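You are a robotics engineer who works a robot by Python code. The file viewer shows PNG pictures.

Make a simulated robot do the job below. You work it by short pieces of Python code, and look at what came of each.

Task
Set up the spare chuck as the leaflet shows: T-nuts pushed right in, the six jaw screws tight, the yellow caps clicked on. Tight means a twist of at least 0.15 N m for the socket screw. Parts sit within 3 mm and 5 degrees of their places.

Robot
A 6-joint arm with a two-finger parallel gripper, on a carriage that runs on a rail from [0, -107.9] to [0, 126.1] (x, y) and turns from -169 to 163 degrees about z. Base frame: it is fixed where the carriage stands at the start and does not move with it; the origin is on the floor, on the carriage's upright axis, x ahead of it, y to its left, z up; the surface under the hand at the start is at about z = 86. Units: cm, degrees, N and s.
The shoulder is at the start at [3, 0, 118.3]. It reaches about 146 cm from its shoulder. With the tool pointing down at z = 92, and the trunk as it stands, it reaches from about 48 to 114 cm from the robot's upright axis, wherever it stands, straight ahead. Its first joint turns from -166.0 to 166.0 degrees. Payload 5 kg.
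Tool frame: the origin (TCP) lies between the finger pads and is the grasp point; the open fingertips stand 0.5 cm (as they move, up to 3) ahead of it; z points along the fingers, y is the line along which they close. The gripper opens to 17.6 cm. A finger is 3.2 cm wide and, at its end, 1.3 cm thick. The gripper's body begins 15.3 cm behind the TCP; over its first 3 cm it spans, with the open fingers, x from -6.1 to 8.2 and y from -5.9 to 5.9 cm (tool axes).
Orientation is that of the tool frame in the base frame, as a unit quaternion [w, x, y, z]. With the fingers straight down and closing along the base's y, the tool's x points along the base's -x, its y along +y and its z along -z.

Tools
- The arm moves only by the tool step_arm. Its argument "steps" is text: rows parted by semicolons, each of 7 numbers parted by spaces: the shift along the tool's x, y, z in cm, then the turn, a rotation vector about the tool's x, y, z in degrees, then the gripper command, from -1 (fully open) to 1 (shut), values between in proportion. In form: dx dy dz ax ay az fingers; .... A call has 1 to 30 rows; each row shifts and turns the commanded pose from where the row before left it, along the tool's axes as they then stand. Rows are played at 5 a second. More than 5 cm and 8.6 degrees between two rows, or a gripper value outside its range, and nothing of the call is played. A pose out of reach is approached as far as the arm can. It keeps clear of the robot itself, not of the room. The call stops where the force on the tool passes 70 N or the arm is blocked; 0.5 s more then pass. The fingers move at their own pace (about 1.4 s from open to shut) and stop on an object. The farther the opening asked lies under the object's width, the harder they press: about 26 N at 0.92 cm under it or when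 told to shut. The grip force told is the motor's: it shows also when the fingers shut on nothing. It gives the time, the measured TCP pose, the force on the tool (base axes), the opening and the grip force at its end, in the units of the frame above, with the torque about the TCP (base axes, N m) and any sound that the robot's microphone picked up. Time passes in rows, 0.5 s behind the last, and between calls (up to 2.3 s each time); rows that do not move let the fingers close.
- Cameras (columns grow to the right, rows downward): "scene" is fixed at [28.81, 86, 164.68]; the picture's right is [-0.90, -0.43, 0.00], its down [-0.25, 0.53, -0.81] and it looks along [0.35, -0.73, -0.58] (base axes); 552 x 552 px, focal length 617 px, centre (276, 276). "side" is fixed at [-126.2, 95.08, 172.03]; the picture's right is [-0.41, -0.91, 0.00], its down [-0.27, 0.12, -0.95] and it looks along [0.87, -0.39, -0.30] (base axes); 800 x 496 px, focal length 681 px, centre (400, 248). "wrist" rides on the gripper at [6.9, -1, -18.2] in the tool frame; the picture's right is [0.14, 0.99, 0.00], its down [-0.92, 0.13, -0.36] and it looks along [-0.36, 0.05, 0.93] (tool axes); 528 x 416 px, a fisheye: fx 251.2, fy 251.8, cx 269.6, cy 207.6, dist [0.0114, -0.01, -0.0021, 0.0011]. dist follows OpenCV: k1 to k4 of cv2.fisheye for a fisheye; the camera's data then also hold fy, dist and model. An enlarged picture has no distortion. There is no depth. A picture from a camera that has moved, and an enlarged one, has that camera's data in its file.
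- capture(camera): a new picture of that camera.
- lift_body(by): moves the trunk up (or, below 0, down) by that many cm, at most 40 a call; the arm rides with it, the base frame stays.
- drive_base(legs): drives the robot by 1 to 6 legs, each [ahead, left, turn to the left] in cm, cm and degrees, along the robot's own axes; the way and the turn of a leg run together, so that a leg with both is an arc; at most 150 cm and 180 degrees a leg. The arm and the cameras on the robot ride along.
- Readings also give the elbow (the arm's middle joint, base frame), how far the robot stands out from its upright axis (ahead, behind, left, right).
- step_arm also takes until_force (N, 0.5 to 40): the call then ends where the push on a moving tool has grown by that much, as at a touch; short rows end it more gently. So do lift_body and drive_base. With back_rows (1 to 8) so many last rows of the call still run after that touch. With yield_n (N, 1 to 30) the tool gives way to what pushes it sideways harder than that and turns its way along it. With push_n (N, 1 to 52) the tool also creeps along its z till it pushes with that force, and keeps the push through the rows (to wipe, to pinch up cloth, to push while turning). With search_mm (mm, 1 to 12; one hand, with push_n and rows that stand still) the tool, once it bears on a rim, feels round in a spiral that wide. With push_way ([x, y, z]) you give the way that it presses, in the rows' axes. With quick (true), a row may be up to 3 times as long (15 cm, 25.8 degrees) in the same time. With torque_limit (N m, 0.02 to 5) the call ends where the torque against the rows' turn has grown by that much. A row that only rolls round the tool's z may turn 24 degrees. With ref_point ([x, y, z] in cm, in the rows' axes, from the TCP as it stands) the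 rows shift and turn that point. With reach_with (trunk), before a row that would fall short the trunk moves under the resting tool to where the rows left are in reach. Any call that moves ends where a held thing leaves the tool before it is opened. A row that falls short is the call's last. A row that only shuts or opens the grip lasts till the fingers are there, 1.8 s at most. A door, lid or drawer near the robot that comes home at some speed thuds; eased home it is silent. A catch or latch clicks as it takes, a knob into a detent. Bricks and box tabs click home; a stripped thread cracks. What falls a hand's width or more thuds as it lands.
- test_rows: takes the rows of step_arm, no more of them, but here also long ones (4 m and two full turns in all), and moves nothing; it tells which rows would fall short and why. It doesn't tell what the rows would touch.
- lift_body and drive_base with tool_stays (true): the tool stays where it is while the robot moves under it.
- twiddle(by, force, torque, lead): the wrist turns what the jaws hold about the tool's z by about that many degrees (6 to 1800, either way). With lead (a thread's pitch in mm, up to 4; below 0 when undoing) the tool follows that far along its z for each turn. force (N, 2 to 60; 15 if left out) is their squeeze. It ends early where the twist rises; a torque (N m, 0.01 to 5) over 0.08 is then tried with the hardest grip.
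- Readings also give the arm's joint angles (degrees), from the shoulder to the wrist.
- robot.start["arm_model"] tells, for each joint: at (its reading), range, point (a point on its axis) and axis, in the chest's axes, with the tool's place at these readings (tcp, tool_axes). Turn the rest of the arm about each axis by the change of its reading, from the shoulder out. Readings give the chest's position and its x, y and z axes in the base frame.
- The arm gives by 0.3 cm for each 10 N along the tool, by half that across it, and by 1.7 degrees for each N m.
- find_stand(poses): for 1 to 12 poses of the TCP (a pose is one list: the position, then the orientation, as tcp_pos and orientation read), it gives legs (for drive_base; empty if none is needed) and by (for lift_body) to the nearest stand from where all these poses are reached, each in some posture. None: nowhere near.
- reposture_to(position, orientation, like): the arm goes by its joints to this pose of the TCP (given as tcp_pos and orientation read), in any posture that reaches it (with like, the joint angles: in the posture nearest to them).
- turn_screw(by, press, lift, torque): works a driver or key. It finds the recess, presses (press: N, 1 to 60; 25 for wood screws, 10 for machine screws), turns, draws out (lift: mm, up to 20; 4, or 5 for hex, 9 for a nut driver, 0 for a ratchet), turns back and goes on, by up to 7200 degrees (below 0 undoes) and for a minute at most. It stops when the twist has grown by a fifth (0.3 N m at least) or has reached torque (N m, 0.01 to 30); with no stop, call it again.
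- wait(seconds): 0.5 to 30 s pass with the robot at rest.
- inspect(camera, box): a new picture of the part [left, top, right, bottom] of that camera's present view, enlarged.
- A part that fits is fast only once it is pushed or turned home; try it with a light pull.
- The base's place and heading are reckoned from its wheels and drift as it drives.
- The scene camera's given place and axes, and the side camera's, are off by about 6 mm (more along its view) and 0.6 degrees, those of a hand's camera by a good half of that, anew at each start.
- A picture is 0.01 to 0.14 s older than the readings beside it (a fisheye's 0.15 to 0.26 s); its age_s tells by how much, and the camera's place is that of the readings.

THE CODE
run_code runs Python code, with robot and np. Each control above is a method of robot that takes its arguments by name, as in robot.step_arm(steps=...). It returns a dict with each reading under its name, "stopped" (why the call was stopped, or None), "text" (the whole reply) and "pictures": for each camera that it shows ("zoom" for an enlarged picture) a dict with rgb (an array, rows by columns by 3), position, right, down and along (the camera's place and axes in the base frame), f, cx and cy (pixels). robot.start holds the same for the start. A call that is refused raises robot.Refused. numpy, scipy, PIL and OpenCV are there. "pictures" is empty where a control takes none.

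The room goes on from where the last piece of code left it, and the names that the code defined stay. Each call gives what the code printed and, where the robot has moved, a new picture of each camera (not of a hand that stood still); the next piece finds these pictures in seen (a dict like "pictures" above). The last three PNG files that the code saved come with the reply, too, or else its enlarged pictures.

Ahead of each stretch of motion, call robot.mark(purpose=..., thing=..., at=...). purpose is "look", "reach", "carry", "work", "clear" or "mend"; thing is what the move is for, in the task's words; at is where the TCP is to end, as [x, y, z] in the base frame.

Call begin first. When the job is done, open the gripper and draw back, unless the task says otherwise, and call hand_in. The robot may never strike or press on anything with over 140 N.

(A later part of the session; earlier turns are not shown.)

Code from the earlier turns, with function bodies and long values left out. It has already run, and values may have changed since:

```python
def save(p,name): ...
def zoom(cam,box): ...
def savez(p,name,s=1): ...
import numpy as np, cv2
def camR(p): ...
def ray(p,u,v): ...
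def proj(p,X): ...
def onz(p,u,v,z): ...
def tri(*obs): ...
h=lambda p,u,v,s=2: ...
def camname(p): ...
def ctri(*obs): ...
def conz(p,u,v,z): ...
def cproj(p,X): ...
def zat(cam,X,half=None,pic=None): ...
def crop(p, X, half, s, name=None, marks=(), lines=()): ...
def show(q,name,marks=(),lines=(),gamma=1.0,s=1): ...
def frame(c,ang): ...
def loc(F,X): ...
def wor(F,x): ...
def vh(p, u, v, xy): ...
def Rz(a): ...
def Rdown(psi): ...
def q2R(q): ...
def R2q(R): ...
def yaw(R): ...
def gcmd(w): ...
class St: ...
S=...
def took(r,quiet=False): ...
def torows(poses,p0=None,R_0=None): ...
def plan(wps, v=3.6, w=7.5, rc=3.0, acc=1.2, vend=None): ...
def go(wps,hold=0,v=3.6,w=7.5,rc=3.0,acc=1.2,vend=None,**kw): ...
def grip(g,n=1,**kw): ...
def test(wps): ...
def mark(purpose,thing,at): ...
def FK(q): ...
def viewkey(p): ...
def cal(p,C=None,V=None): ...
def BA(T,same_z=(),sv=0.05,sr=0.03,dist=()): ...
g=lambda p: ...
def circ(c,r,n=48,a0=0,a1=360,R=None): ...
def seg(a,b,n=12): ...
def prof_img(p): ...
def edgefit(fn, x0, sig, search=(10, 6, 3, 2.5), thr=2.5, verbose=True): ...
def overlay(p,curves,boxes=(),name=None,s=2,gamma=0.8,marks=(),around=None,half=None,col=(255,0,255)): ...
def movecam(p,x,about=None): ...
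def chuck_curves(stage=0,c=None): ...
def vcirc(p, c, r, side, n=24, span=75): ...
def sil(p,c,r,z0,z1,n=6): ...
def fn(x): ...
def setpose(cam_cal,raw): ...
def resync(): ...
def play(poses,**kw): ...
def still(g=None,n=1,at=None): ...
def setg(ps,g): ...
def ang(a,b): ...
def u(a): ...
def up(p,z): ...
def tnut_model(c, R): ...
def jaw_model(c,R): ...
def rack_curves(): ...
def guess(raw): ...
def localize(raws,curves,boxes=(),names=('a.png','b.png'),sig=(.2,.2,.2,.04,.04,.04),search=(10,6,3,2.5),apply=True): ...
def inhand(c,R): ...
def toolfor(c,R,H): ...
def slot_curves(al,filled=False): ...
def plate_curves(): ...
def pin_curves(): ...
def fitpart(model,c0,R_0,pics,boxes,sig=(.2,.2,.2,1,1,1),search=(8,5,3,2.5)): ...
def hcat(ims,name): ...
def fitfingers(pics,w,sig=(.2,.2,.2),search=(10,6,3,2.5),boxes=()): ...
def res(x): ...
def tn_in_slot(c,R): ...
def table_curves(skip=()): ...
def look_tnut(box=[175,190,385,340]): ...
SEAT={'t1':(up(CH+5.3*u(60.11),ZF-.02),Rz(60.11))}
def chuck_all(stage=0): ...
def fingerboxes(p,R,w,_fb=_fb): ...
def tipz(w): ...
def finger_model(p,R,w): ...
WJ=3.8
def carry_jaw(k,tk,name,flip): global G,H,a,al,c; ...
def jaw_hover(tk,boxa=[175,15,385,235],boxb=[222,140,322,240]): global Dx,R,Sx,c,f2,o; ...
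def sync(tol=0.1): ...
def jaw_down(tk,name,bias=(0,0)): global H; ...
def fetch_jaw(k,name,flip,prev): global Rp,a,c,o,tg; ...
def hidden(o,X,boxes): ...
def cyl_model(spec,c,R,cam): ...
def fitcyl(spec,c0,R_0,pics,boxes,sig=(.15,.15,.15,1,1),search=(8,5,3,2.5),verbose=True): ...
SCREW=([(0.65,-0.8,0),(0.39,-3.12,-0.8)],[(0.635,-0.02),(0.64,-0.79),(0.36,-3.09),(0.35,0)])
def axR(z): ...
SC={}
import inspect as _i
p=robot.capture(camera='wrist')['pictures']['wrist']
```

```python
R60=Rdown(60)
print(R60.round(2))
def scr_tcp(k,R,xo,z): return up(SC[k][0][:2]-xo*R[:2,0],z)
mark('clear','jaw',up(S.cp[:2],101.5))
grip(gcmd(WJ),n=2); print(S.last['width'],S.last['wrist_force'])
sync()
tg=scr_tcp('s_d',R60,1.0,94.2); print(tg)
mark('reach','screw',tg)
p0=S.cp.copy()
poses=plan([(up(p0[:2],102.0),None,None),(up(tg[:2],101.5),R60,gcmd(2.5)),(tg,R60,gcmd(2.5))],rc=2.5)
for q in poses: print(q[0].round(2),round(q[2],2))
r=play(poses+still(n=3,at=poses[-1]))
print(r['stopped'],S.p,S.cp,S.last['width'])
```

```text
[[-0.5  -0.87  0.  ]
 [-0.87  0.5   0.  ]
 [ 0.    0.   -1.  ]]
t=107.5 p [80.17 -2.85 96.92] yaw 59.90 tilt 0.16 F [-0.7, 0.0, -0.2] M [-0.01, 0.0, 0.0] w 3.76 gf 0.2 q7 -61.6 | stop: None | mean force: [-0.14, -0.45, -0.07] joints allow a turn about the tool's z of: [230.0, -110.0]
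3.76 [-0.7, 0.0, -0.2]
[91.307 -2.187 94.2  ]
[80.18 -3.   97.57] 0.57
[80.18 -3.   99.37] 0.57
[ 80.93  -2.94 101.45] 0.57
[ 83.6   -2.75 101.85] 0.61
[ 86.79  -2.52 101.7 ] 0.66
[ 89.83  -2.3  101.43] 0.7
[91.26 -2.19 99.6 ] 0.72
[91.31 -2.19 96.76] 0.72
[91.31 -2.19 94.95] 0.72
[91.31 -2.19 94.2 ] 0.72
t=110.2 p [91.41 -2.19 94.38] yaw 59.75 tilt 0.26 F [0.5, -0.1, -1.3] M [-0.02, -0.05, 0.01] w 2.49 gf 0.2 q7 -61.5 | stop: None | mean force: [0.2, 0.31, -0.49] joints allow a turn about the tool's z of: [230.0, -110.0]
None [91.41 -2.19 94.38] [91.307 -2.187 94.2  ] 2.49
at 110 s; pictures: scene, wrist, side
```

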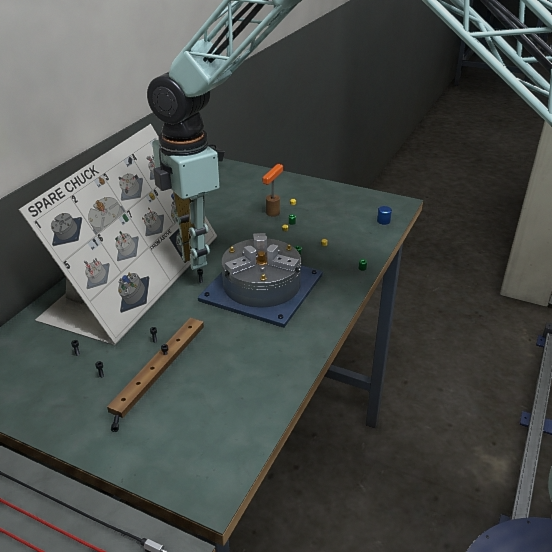

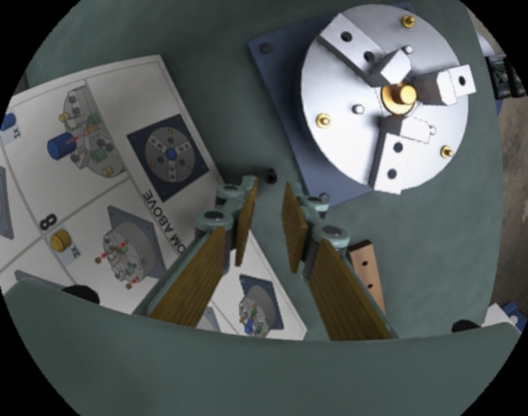

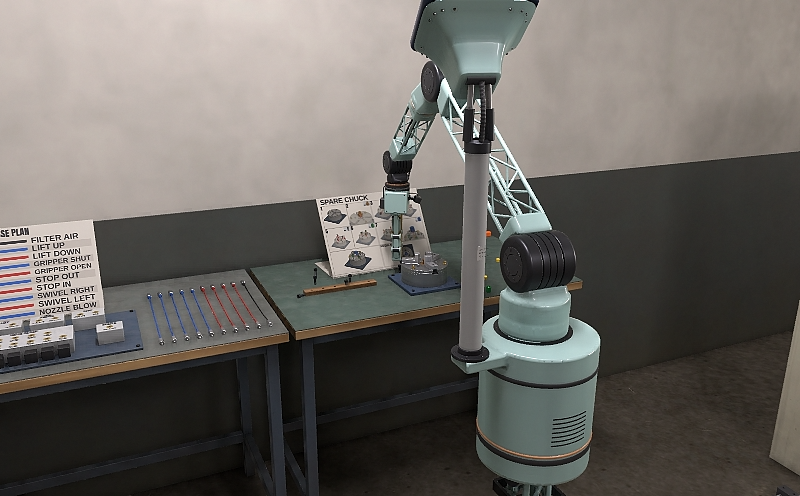

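```python
sync(); print(S.cp)
w1=zoom('wrist',[290,0,490,200]); w2=zoom('wrist',[222,130,322,230])
cur,bx=chuck_all()
def screw_curves(k,cam): return cyl_model(SCREW,SC[k][0],SC[k][1],cam)
out=localize([w1,w2],cur,bx,names=('a.png',None))
print(S.cp,yaw(S.cR),S.p)
res=fitcyl(SCREW,SC['s_d'][0],SC['s_d'][1],[out[1]],fingerboxes(S.cp,S.cR,S.last['width']),sig=(.15,.15,.01,.01,.01))
print(res)
```

```text
27,  30,  28],
        [ 29,  32,  29]]], shape=(528, 528, 3), dtype=uint8), 'caled': True, 'cam': 'wrist', '_f': array([[[ 84.844,  84.581,  84.472, ..., 244.079, 244.117, 244.098],
        [ 84.654,  84.111,  84.086, ..., 243.552, 243.492, 243.547],
        [ 84.324,  83.427,  83.038, ..., 243.116, 243.444, 243.742],
        ...,
        [102.143, 101.928, 103.026, ...,  53.879,  53.306,  55.058],
        [102.776, 102.683, 103.814, ...,  58.953,  53.509,  54.76 ],
        [103.128, 103.542, 105.088, ...,  63.919,  55.263,  55.02 ]],

       [[ 94.524,  94.4  ,  94.171, ..., 244.831, 244.923, 244.845],
        [ 94.087,  94.037,  94.088, ..., 244.507, 244.561, 244.388],
        [ 93.99 ,  93.722,  93.448, ..., 244.535, 244.745, 244.732],
        ...,
        [ 89.835,  89.075,  89.394, ...,  58.983,  57.023,  59.051],
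        [ 90.251,  90.05 ,  90.759, ...,  63.963,  57.109,  58.548],
        [ 90.591,  91.309,  92.405, ...,  69.345,  59.33 ,  58.955]],

       [[ 93.008,  92.413,  91.977, ..., 246.219, 246.22 , 246.115],
        [ 91.887,  91.703,  91.638, ..., 245.694, 245.544, 245.37 ],
        [ 91.232,  90.956,  90.754, ..., 245.371, 245.578, 245.765],
        ...,
        [ 50.882,  49.945,  50.346, ...,  56.93 ,  55.212,  56.687],
        [ 51.489,  50.692,  51.127, ...,  62.198,  55.19 ,  55.912],
        [ 52.342,  51.788,  52.257, ...,  67.623,  56.895,  55.582]]], shape=(3, 528, 528), dtype=float32)}, [array([[90.212, -2.991, 88.456],
       [90.212, -2.991, 88.592],
       [90.212, -2.991, 88.728],
       [90.212, -2.991, 88.864],
       [90.212, -2.991, 89.   ],
       [90.212, -2.991, 89.136]]), array([[91.419, -3.454, 88.456],
       [91.419, -3.453, 88.592],
       [91.419, -3.453, 88.728],
       [91.419, -3.453, 88.864],
       [91.419, -3.453, 89.   ],
       [91.419, -3.453, 89.136]]), array([[90.468, -3.043, 86.136],
       [90.468, -3.043, 86.282],
       [90.468, -3.043, 86.429],
       [90.468, -3.043, 86.576],
       [90.468, -3.043, 86.722],
       [90.468, -3.043, 86.869],
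       [90.468, -3.043, 87.016],
       [90.468, -3.043, 87.162],
       [90.468, -3.043, 87.309],
       [90.468, -3.043, 87.456],
       [90.468, -3.043, 87.602],
       [90.468, -3.043, 87.749],
       [90.468, -3.043, 87.896],
       [90.468, -3.042, 88.042],
       [90.468, -3.042, 88.189],
       [90.468, -3.042, 88.336]]), array([[91.195, -3.321, 86.136],
       [91.195, -3.321, 86.283],
       [91.195, -3.321, 86.429],
       [91.195, -3.321, 86.576],
       [91.195, -3.321, 86.723],
       [91.195, -3.321, 86.869],
       [91.195, -3.321, 87.016],
       [91.195, -3.321, 87.163],
       [91.195, -3.321, 87.309],
       [91.195, -3.321, 87.456],
       [91.195, -3.321, 87.603],
       [91.195, -3.321, 87.749],
       [91.195, -3.321, 87.896],
       [91.195, -3.321, 88.043],
       [91.195, -3.321, 88.189],
       [91.195, -3.321, 88.336]]), array([[91.475, -3.158, 89.176],
       [91.462, -3.03 , 89.176],
       [91.424, -2.908, 89.176],
       [91.361, -2.796, 89.176],
       [91.277, -2.698, 89.176],
       [91.176, -2.619, 89.176],
       [91.061, -2.563, 89.176],
       [90.936, -2.531, 89.176],
       [90.808, -2.524, 89.176],
       [90.681, -2.544, 89.176],
       [90.56 , -2.588, 89.176],
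       [90.451, -2.656, 89.176],
       [90.358, -2.745, 89.176],
       [90.285, -2.85 , 89.176],
       [90.234, -2.968, 89.176],
       [90.208, -3.094, 89.176],
       [90.208, -3.223, 89.176],
       [90.234, -3.348, 89.176],
       [90.285, -3.466, 89.176],
       [90.358, -3.572, 89.176],
       [90.451, -3.66 , 89.176],
       [90.56 , -3.728, 89.176],
       [90.681, -3.773, 89.176],
       [90.808, -3.793, 89.176],
       [90.936, -3.786, 89.176],
       [91.061, -3.754, 89.176],
       [91.176, -3.697, 89.176],
       [91.277, -3.619, 89.176],
       [91.361, -3.521, 89.176],
       [91.424, -3.409, 89.176],
       [91.462, -3.286, 89.176],
       [91.475, -3.158, 89.176]]), array([[91.48 , -3.159, 88.406],
       [91.468, -3.034, 88.406],
       [91.431, -2.914, 88.406],
       [91.372, -2.803, 88.406],
       [91.293, -2.706, 88.406],
       [91.196, -2.626, 88.406],
       [91.085, -2.567, 88.406],
       [90.965, -2.531, 88.406],
       [90.84 , -2.519, 88.406],
       [90.715, -2.531, 88.406],
       [90.595, -2.567, 88.406],
       [90.485, -2.626, 88.406],
       [90.388, -2.706, 88.406],
       [90.308, -2.803, 88.406],
       [90.249, -2.914, 88.406],
       [90.212, -3.034, 88.406],
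       [90.2  , -3.159, 88.406],
       [90.212, -3.283, 88.406],
       [90.249, -3.403, 88.406],
       [90.308, -3.514, 88.406],
       [90.388, -3.611, 88.406],
       [90.485, -3.691, 88.406],
       [90.595, -3.75 , 88.406],
       [90.715, -3.786, 88.406],
       [90.84 , -3.799, 88.406],
       [90.965, -3.786, 88.406],
       [91.085, -3.75 , 88.406],
       [91.196, -3.691, 88.406],
       [91.293, -3.611, 88.406],
       [91.372, -3.514, 88.406],
       [91.431, -3.403, 88.406],
       [91.468, -3.283, 88.406],
       [91.48 , -3.159, 88.406]]), array([[91.201, -3.159, 86.106],
       [91.179, -3.036, 86.106],
       [91.116, -2.928, 86.106],
       [91.021, -2.847, 86.106],
       [90.903, -2.805, 86.106],
       [90.778, -2.805, 86.106],
       [90.661, -2.847, 86.106],
       [90.565, -2.928, 86.106],
       [90.502, -3.036, 86.106],
       [90.481, -3.159, 86.106],
       [90.502, -3.282, 86.106],
       [90.565, -3.391, 86.106],
       [90.661, -3.471, 86.106],
       [90.778, -3.514, 86.106],
       [90.903, -3.514, 86.106],
       [91.021, -3.471, 86.106],
       [91.116, -3.391, 86.106],
       [91.179, -3.282, 86.106],
       [91.201, -3.159, 86.106]]), array([[91.19 , -3.158, 89.196],
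       [91.166, -3.032, 89.196],
       [91.099, -2.923, 89.196],
       [90.996, -2.845, 89.196],
       [90.872, -2.81 , 89.196],
       [90.744, -2.822, 89.196],
       [90.629, -2.879, 89.196],
       [90.542, -2.974, 89.196],
       [90.496, -3.094, 89.196],
       [90.496, -3.223, 89.196],
       [90.542, -3.343, 89.196],
       [90.629, -3.438, 89.196],
       [90.744, -3.495, 89.196],
       [90.872, -3.507, 89.196],
       [90.996, -3.472, 89.196],
       [91.099, -3.394, 89.196],
       [91.166, -3.285, 89.196],
       [91.19 , -3.158, 89.196]])], [(array([90.84 , -3.158, 89.196]), array([[ 1.,  0., -0.],
       [ 0.,  1.,  0.],
       [ 0., -0.,  1.]]), 0.615, -0.78, -0.02), (array([90.84 , -3.158, 89.196]), array([[ 1.,  0., -0.],
       [ 0.,  1.,  0.],
       [ 0., -0.,  1.]]), 0.355, -3.1, -0.8200000000000001), (array([93.04 , -3.26 , 93.966]), array([[-0.502, -0.865,  0.002],
       [-0.865,  0.502,  0.004],
       [-0.005,  0.001, -1.   ]]), [1.68, 0.72, 2.33]), (array([92.816, -3.155, 98.666]), array([[-0.502, -0.865,  0.002],
       [-0.865,  0.502,  0.004],
       [-0.005,  0.001, -1.   ]]), [1.55, 0.4, 2.4]), (array([93.984, -3.832, 98.665]), array([[-0.502, -0.865,  0.002],
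       [-0.865,  0.502,  0.004],
       [-0.005,  0.001, -1.   ]]), [1.72, 1.05, 3.6]), (array([ 94.364,  -4.088, 105.114]), array([[-0.502,  0.86 ,  0.091],
       [-0.865, -0.499, -0.058],
       [-0.005, -0.107,  0.994]]), [1.6, 1.0, np.float64(4.071538976333136)]), (array([89.676, -1.307, 93.969]), array([[-0.502, -0.865,  0.002],
       [-0.865,  0.502,  0.004],
       [-0.005,  0.001, -1.   ]]), [1.68, 0.72, 2.33]), (array([89.884, -1.453, 98.668]), array([[-0.502, -0.865,  0.002],
       [-0.865,  0.502,  0.004],
       [-0.005,  0.001, -1.   ]]), [1.55, 0.4, 2.4]), (array([88.717, -0.776, 98.669]), array([[-0.502, -0.865,  0.002],
       [-0.865,  0.502,  0.004],
       [-0.005,  0.001, -1.   ]]), [1.72, 1.05, 3.6]), (array([ 88.314,  -0.577, 105.12 ]), array([[-0.502,  0.86 , -0.094],
       [-0.865, -0.5  ,  0.049],
       [-0.005,  0.106,  0.994]]), [1.6, 1.0, np.float64(4.071538976333136)]), (array([ 92.082,  -1.063, 111.374]), array([[-0.502, -0.865,  0.002],
       [-0.865,  0.502,  0.004],
       [-0.005,  0.001, -1.   ]]), [4.6, 6, 1.7])])])
at 110 s; pictures: a.png
```

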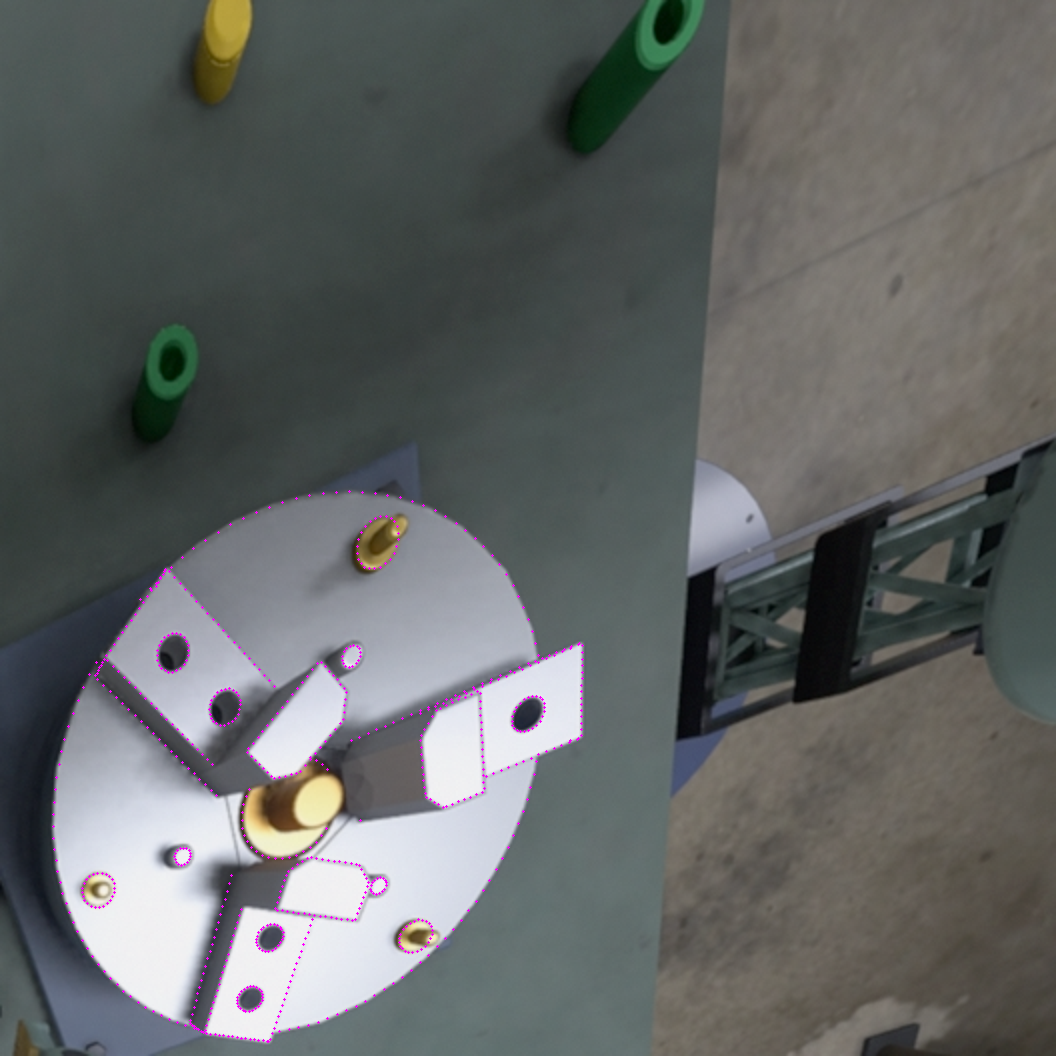

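```python
print(type(res),len(res),res[0],[type(x) for x in res])
print(S.cp,yaw(S.cR),S.p, S.cR.round(4))
o=res[-1][0]
overlay(o[0],o[1],o[2],name='a.png')
print(inhand(res[0],res[1])[0])
ps=cal(zat('scene',up(SC['s_d'][0][:2],90.5),half=20))
L,B=cyl_model(SCREW,res[0],res[1],ps['position']); Lf,Bf=finger_model(S.cp,S.cR,S.last['width'])
overlay(ps,L+Lf,B+Bf,name='b.png')
```

```text
<class 'tuple'> 3 [90.84  -3.158 89.196] [<class 'numpy.ndarray'>, <class 'numpy.ndarray'>, <class 'list'>]
[91.358 -2.285 94.367] 59.87033060484235 [91.41 -2.19 94.38] [[-0.502 -0.865  0.002]
 [-0.865  0.502  0.004]
 [-0.005  0.001 -1.   ]]
[1.039 0.005 5.166]
at 110 s; pictures: a.png, b.png
```

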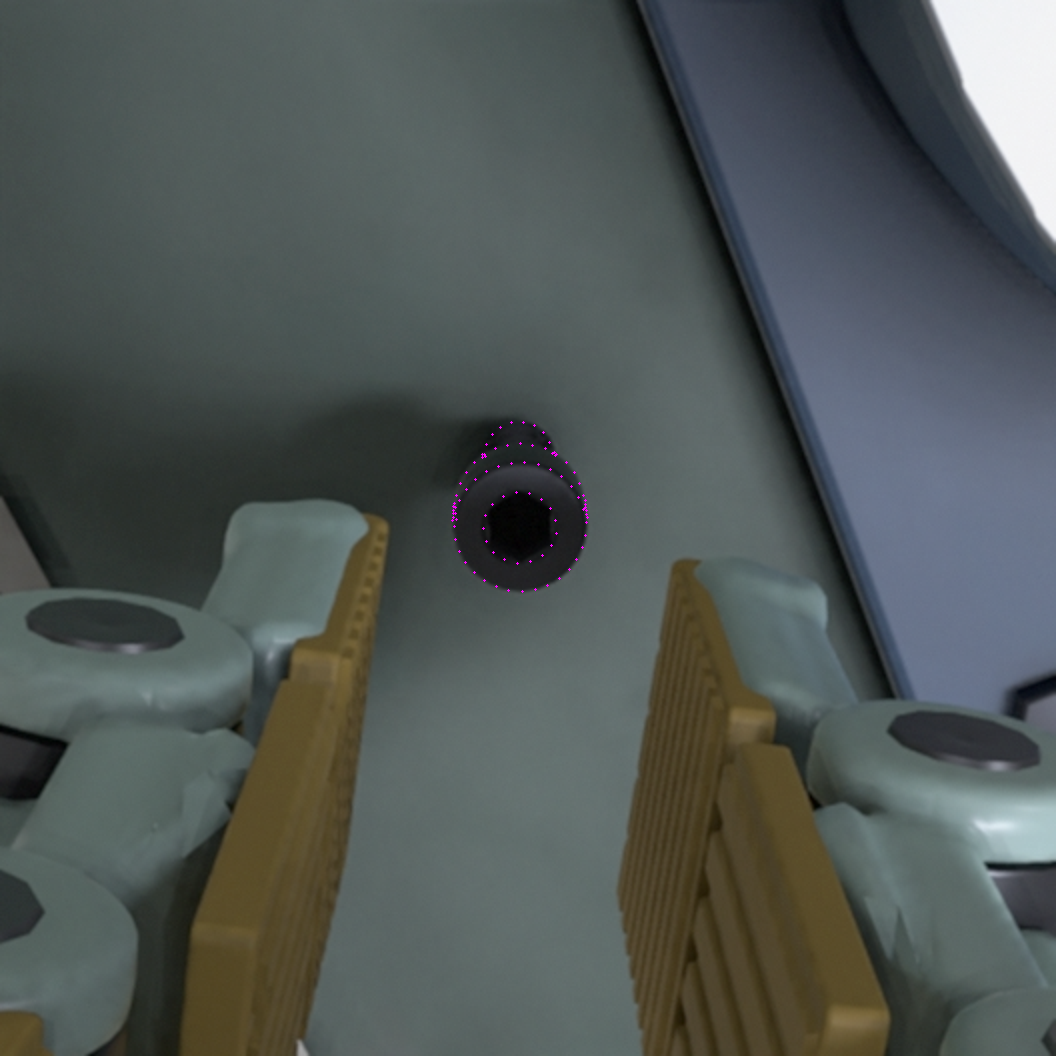

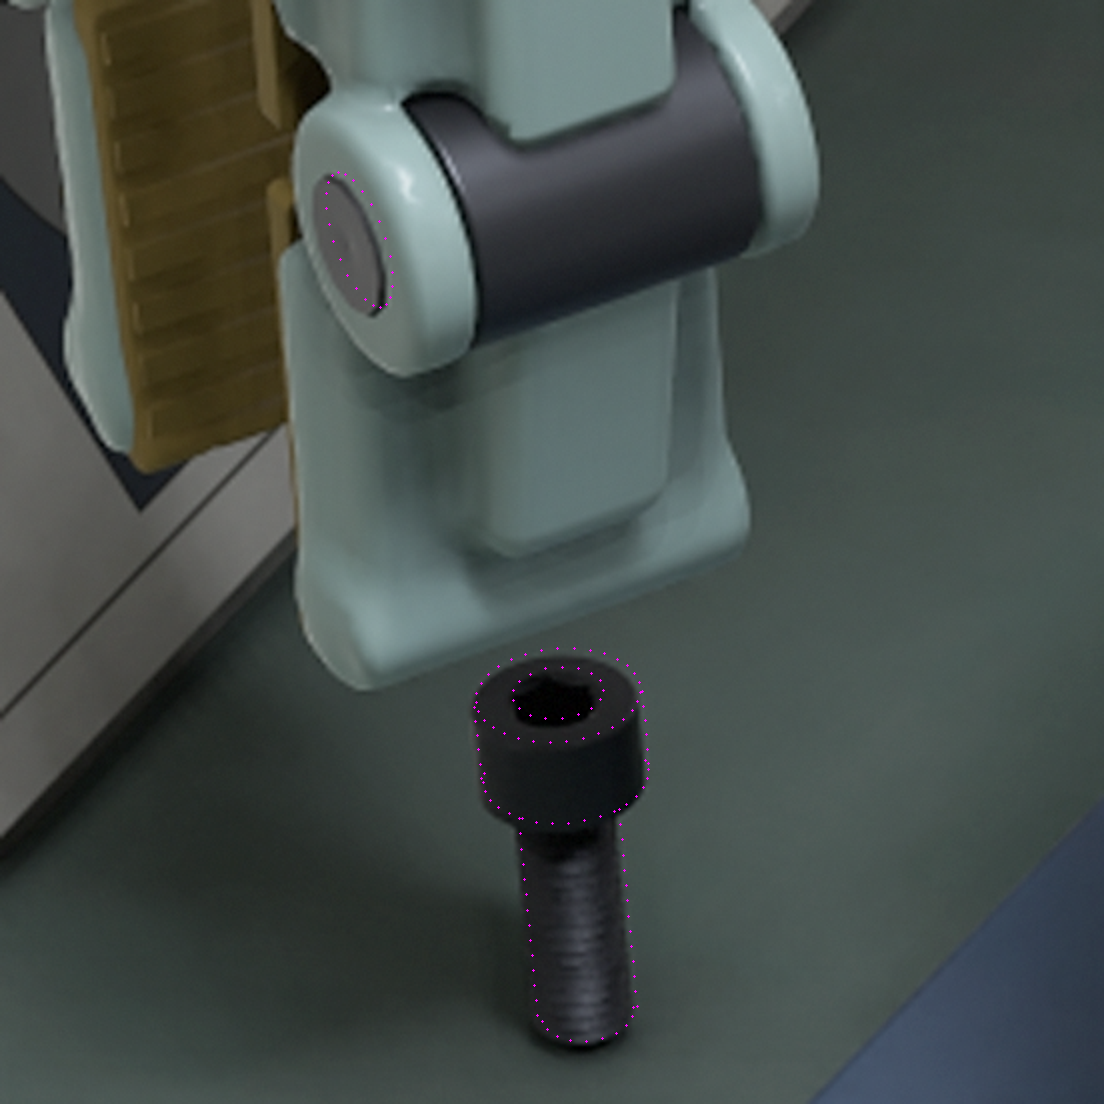

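```python
SC['s_d']=(res[0],np.eye(3))
tg=up(S.cp[:2],90.95)
mark('reach','screw',tg)
poses=plan([(tg,None,None)])
r=play(poses+still(n=1,at=poses[-1]))
print(S.p,S.cp)
sync()
w2=zoom('wrist',[222,140,322,240]); g=guess(w2)
res=fitcyl(SCREW,SC['s_d'][0],SC['s_d'][1],[g],fingerboxes(S.cp,S.cR,S.last['width']),sig=(.15,.15,.01,.01,.01))
print(inhand(res[0],res[1])[0]); overlay(*res[2][0],name='a.png')
```

```text
t=111.4 p [91.32 -2.14 91.1 ] yaw 59.75 tilt 0.26 F [0.7, 0.5, 0.7] M [-0.01, 0.04, 0.03] w 2.49 gf 0.0 q7 -61.6 | stop: None | joints allow a turn about the tool's z of: [230.0, -110.0]
[91.32 -2.14 91.1 ] [91.358 -2.285 90.95 ]
fit n=84 inl=0.74 med=0.29px x [ 0.02  -0.002  0.     0.     0.   ] sd [0.003 0.004 0.01  0.01  0.01 ]
cyl at [90.86  -3.16  89.196] axis lean [ 0. -0.]
[ 1.015 -0.011  1.749]
at 111 s; pictures: scene, wrist, side, a.png
```

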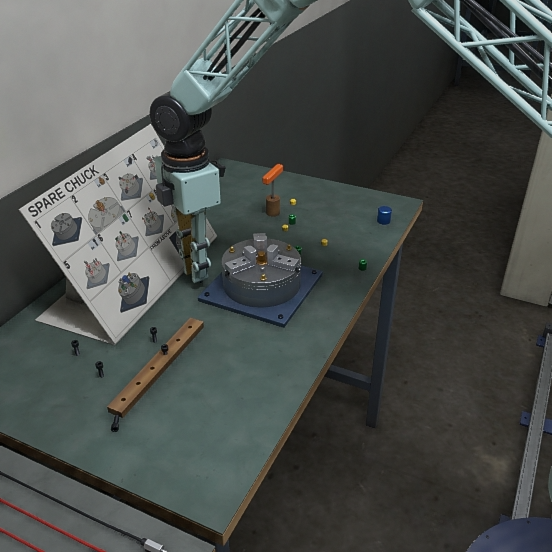

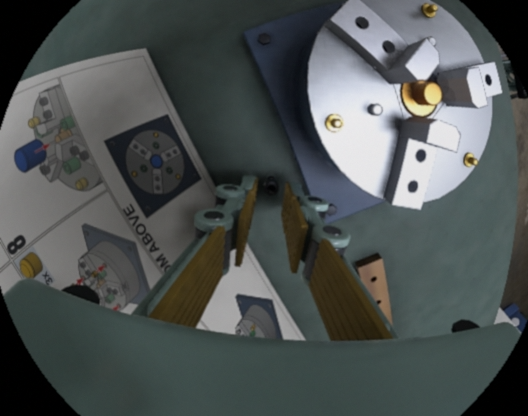

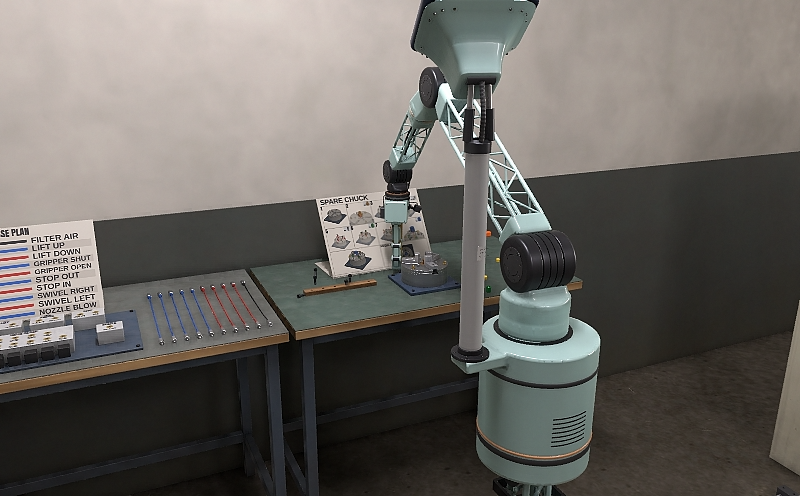

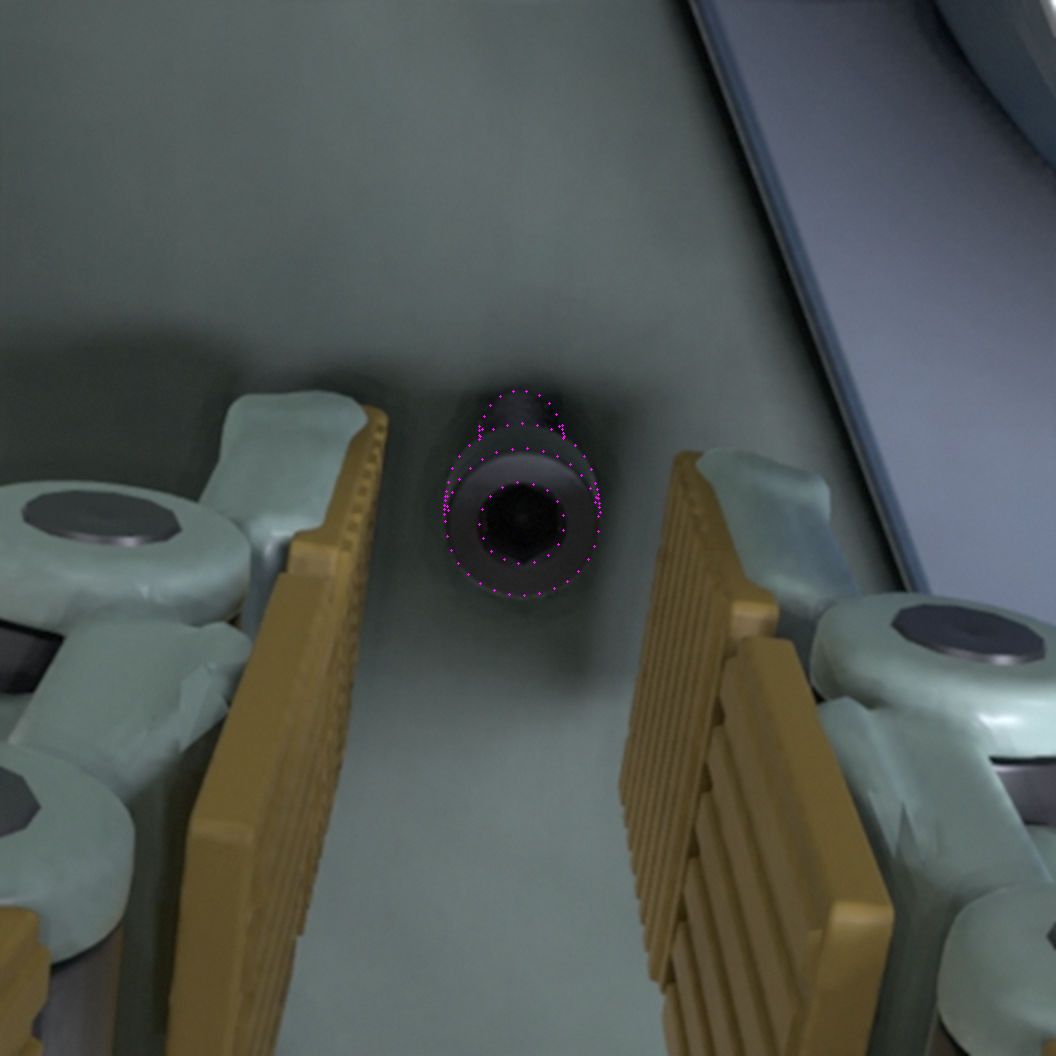

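```python
grip(1.0)
sync()
w2=zoom('wrist',[222,140,322,240]); g=guess(w2)
res=fitcyl(SCREW,res[0],np.eye(3),[g],fingerboxes(S.cp,S.cR,S.last['width']),sig=(.15,.15,.02,3,3))
print(inhand(res[0],res[1])); overlay(*res[2][0],name='a.png')
ps=cal(zat('scene',up(SC['s_d'][0][:2],88.5),half=20))
L,B=cyl_model(SCREW,res[0],res[1],ps['position']); Lf,Bf=finger_model(S.cp,S.cR,S.last['width'])
overlay(ps,L+Lf,B+Bf,name='b.png')
```

```text
t=111.9 p [91.31 -2.13 91.11] yaw 59.75 tilt 0.26 F [0.4, 0.7, -0.1] M [-0.06, 0.0, 0.01] w 1.27 gf 25.6 q7 -61.6 | stop: None | mean force: [0.13, 0.1, -0.13] joints allow a turn about the tool's z of: [230.0, -110.0]
fit n=66 inl=0.59 med=0.40px x [ 0.001 -0.002  0.002 -0.253  0.332] sd [0.004 0.007 0.019 0.241 0.128]
cyl at [90.861 -3.162 89.198] axis lean [0.332 0.253]
(array([ 1.016, -0.012,  1.747]), array([[-0.502, -0.865, -0.011],
       [-0.865,  0.502, -0.002],
       [ 0.007,  0.009, -1.   ]]))
at 112 s; pictures: scene, wrist, side, a.png, b.png
```

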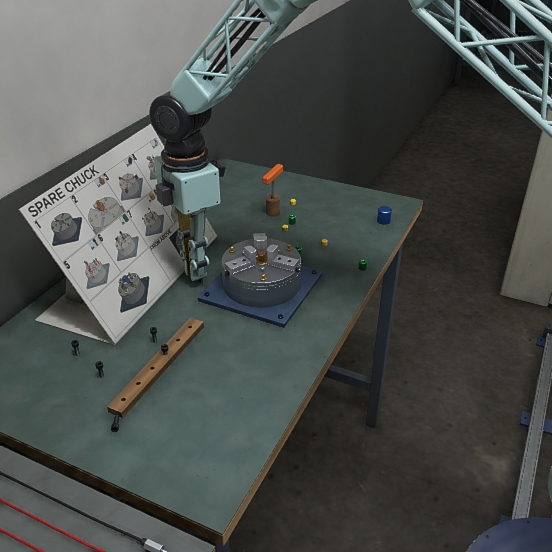

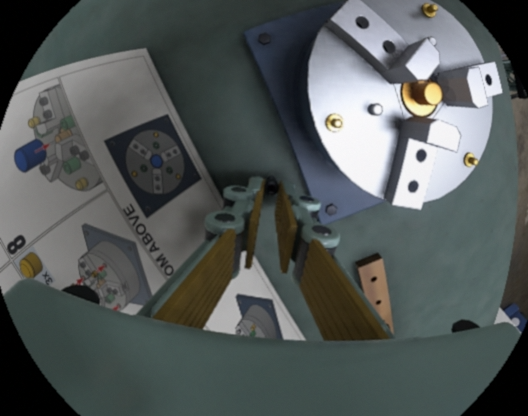

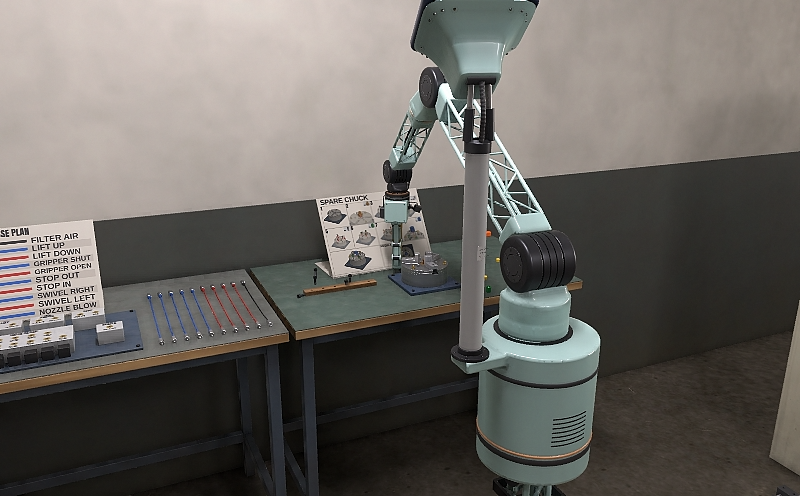

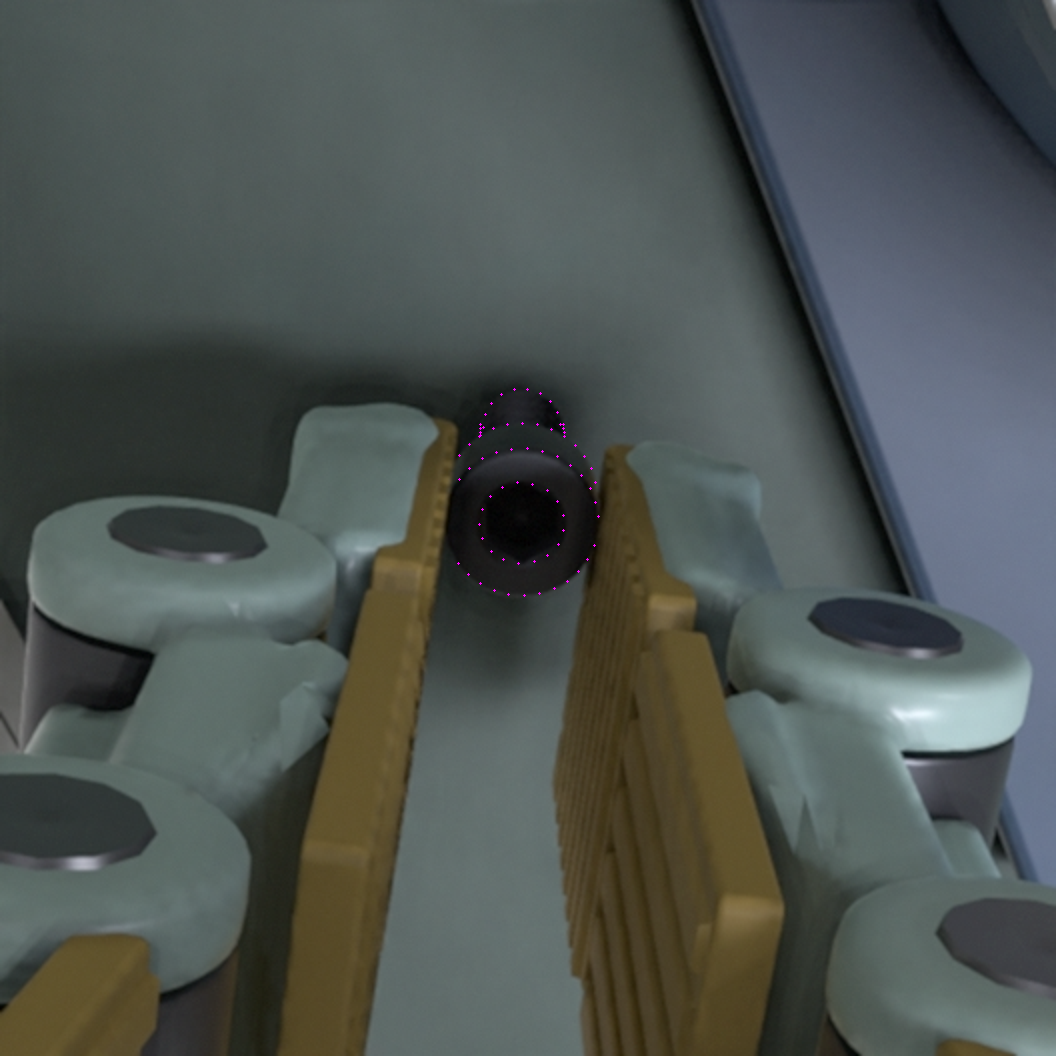

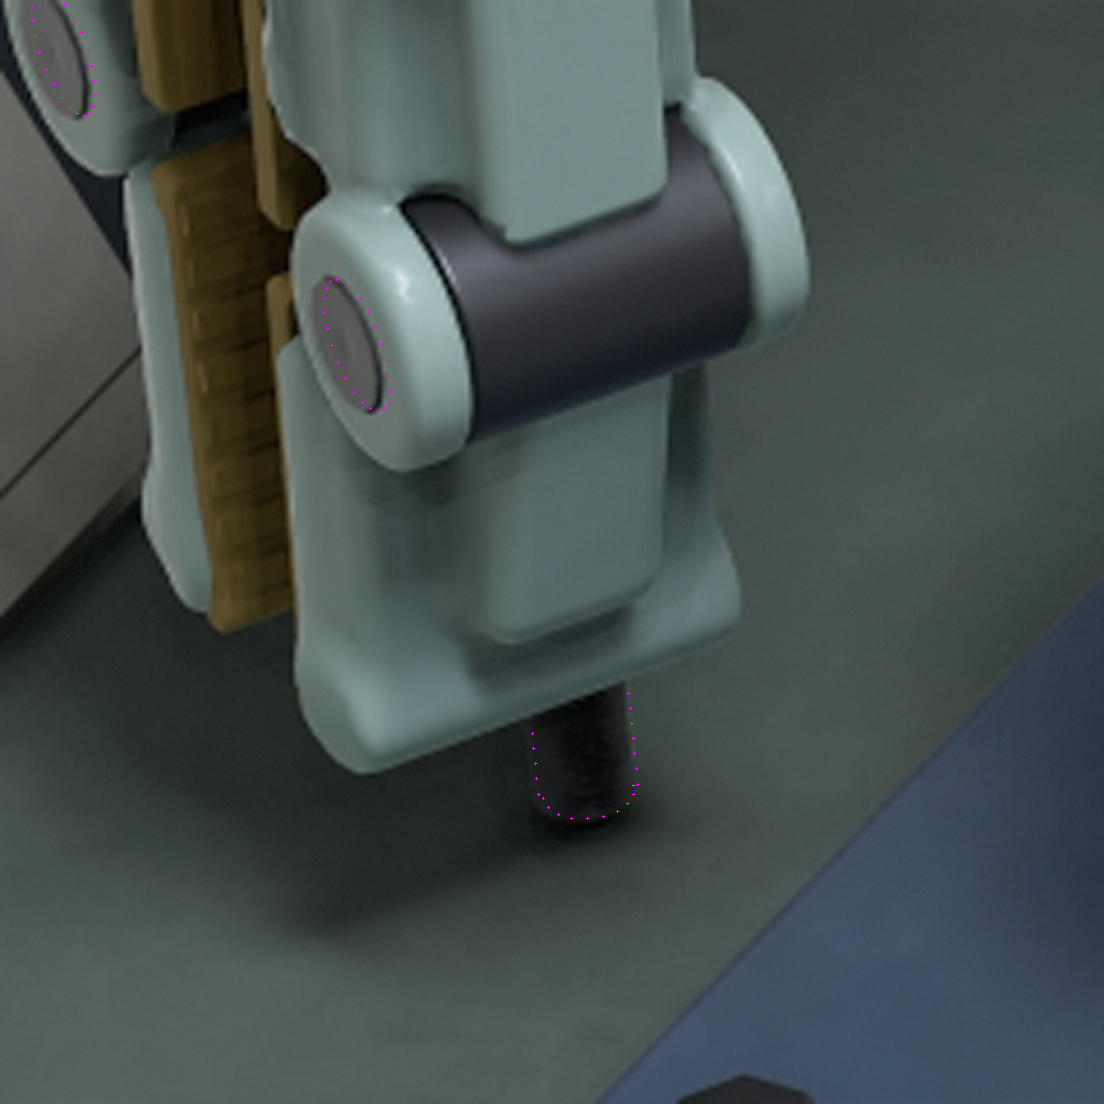

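```python
HS=(inhand(res[0],res[1])[0], S.cR.T@np.eye(3))
def hole(j,s): 
    c,R=SEAT[j]; return c+R@np.array([s*1.1,0,1.46])
HO={(j,s):hole(j,s) for j in ('j1','j2','j3') for s in (-1,1)}
print(HO)
def tcp_for_screw(tip,R,H):  # TCP that puts the screw's tip at tip
    return np.asarray(tip)-R@(H[0]+H[1]@np.array([0,0,-3.14]))
tg=tcp_for_screw(up(HO['j2',-1][:2],95.4),S.cR,HS); print(tg)
mark('carry','screw',tg)
poses=plan([(up(S.cp[:2],101.8),None,None),(up(tg[:2],101.8),None,None),(tg,None,None)],rc=2.5)
for q in poses: print(q[0].round(2))
r=play(poses+still(n=3,at=poses[-1])); sync(); print(S.cp)
```

```text
{('j1', -1): array([73.852, -6.959, 94.88 ]), ('j1', 1): array([71.652, -6.963, 94.88 ]), ('j2', -1): array([80.126, -3.303, 94.86 ]), ('j2', 1): array([81.212, -1.389, 94.86 ]), ('j3', -1): array([ 80.116, -10.62 ,  94.87 ]), ('j3', 1): array([ 81.241, -12.51 ,  94.87 ])}
[ 80.623  -2.426 100.292]
[91.36 -2.29 91.68]
[91.36 -2.29 93.45]
[91.36 -2.29 96.27]
[91.36 -2.29 99.4 ]
[ 90.31  -2.3  101.48]
[ 87.51  -2.34 101.8 ]
[ 84.39  -2.38 101.8 ]
[ 81.82  -2.41 101.56]
[ 80.62  -2.43 101.  ]
[ 80.62  -2.43 100.29]
t=114.6 p [ 80.79  -2.15 100.41] yaw 59.90 tilt 0.11 F [0.1, -0.4, -0.5] M [-0.02, -0.04, -0.02] w 1.27 gf 25.4 q7 -61.4 | stop: None | mean force: [0.02, -0.03, -0.13] joints allow a turn about the tool's z of: [230.0, -110.0]
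[ 80.7    -2.3   100.292]
at 115 s; pictures: scene, wrist, side
```

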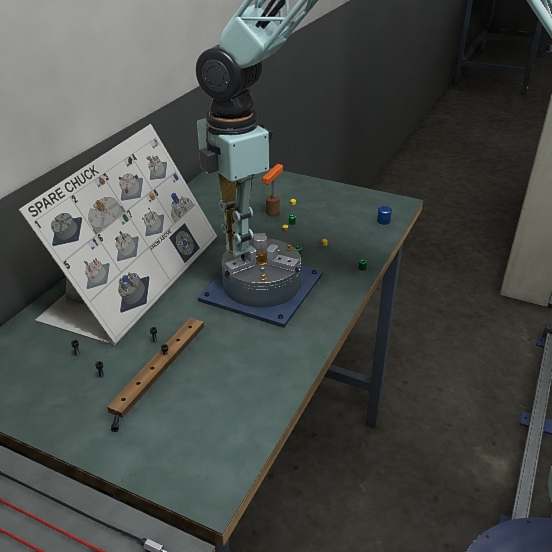

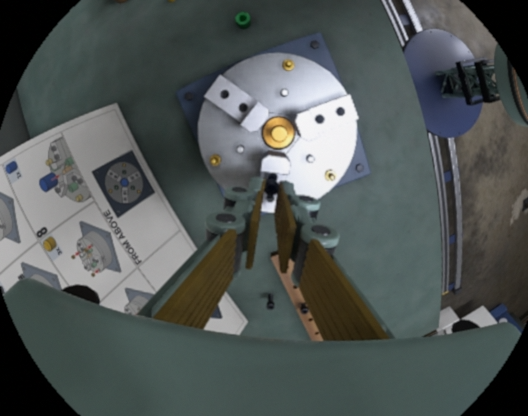

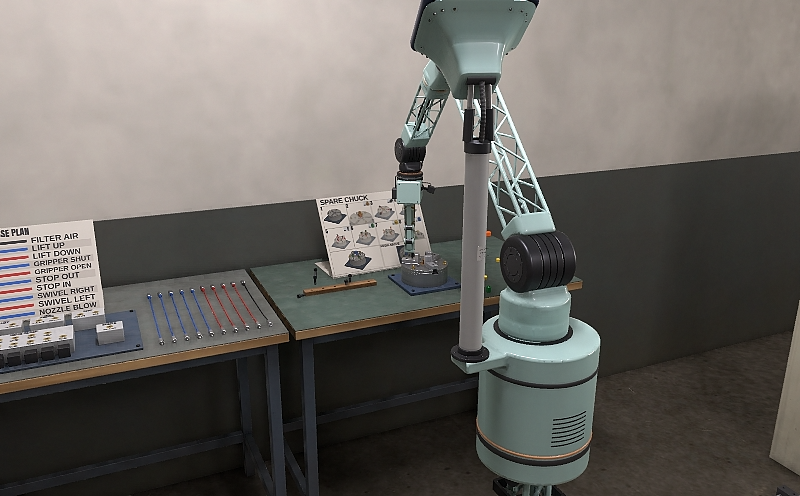

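```python
def hover_screw(H,hk,box=[175,25,385,235],close=[222,135,322,235],extra=(),fixed=True):
    w1=zoom('wrist',box); w2=zoom('wrist',close)
    cur,bx=chuck_all()
    c=S.cp+S.cR@H[0]; R=S.cR@H[1]
    _,Bs=cyl_model(SCREW,c,R,S.cp)
    out=localize([w1,w2],cur,bx+Bs+list(extra),names=(None,None))
    c=S.cp+S.cR@H[0]; R=S.cR@H[1]
    FB=fingerboxes(S.cp,S.cR,S.last['width'])
    pics=[out[1]]
    ps=cal(zat('scene',up(HO[hk][:2],96),half=20)); pd=cal(zat('side',up(HO[hk][:2],96),half=28))
    if fixed: pics+= [ps,pd]
    res=fitcyl(SCREW,c,R,pics,FB+bx+list(extra),sig=(.08,.08,.03,2,2))
    tip=res[0]+res[1]@np.array([0,0,-3.14])
    print('tcp',S.cp,'reading',S.p,'inhand',inhand(res[0],res[1])[0],'tip',tip,'tip-hole',tip-HO[hk])
    for pic,nm in ((out[1],'a.png'),(ps,'b.png'),(pd,'c.png')):
        L,B=cyl_model(SCREW,res[0],res[1],pic['position'])
        overlay(pic,cur+L,FB+bx+B+list(extra),name=nm)
    return res,tip
res,tip=hover_screw(HS,('j2',-1))
```

```text
fit n=830 inl=0.59 med=0.56px x [ 0.178 -0.17  -0.128  0.148  0.194 -0.017] sd [0.013 0.013 0.007 0.03  0.031 0.016]
pose [ 80.878  -2.47  100.164] was [ 80.7    -2.3   100.292] off to reading [ 0.088 -0.32  -0.246] yaw 59.70 tilt [ 0.025 -0.099]
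fit n=115 inl=0.59 med=0.67px x [-0.072  0.1   -0.049 -0.127  0.535] sd [0.005 0.004 0.006 0.127 0.113]
cyl at [80.305 -3.257 98.37 ] axis lean [0.608 0.477]
tcp [ 80.878  -2.47  100.164] reading [ 80.79  -2.15 100.41] inhand [0.966 0.1   1.795] tip [80.272 -3.283 95.23 ] tip-hole [0.145 0.02  0.37 ]
at 115 s; pictures: a.png, b.png, c.png
```

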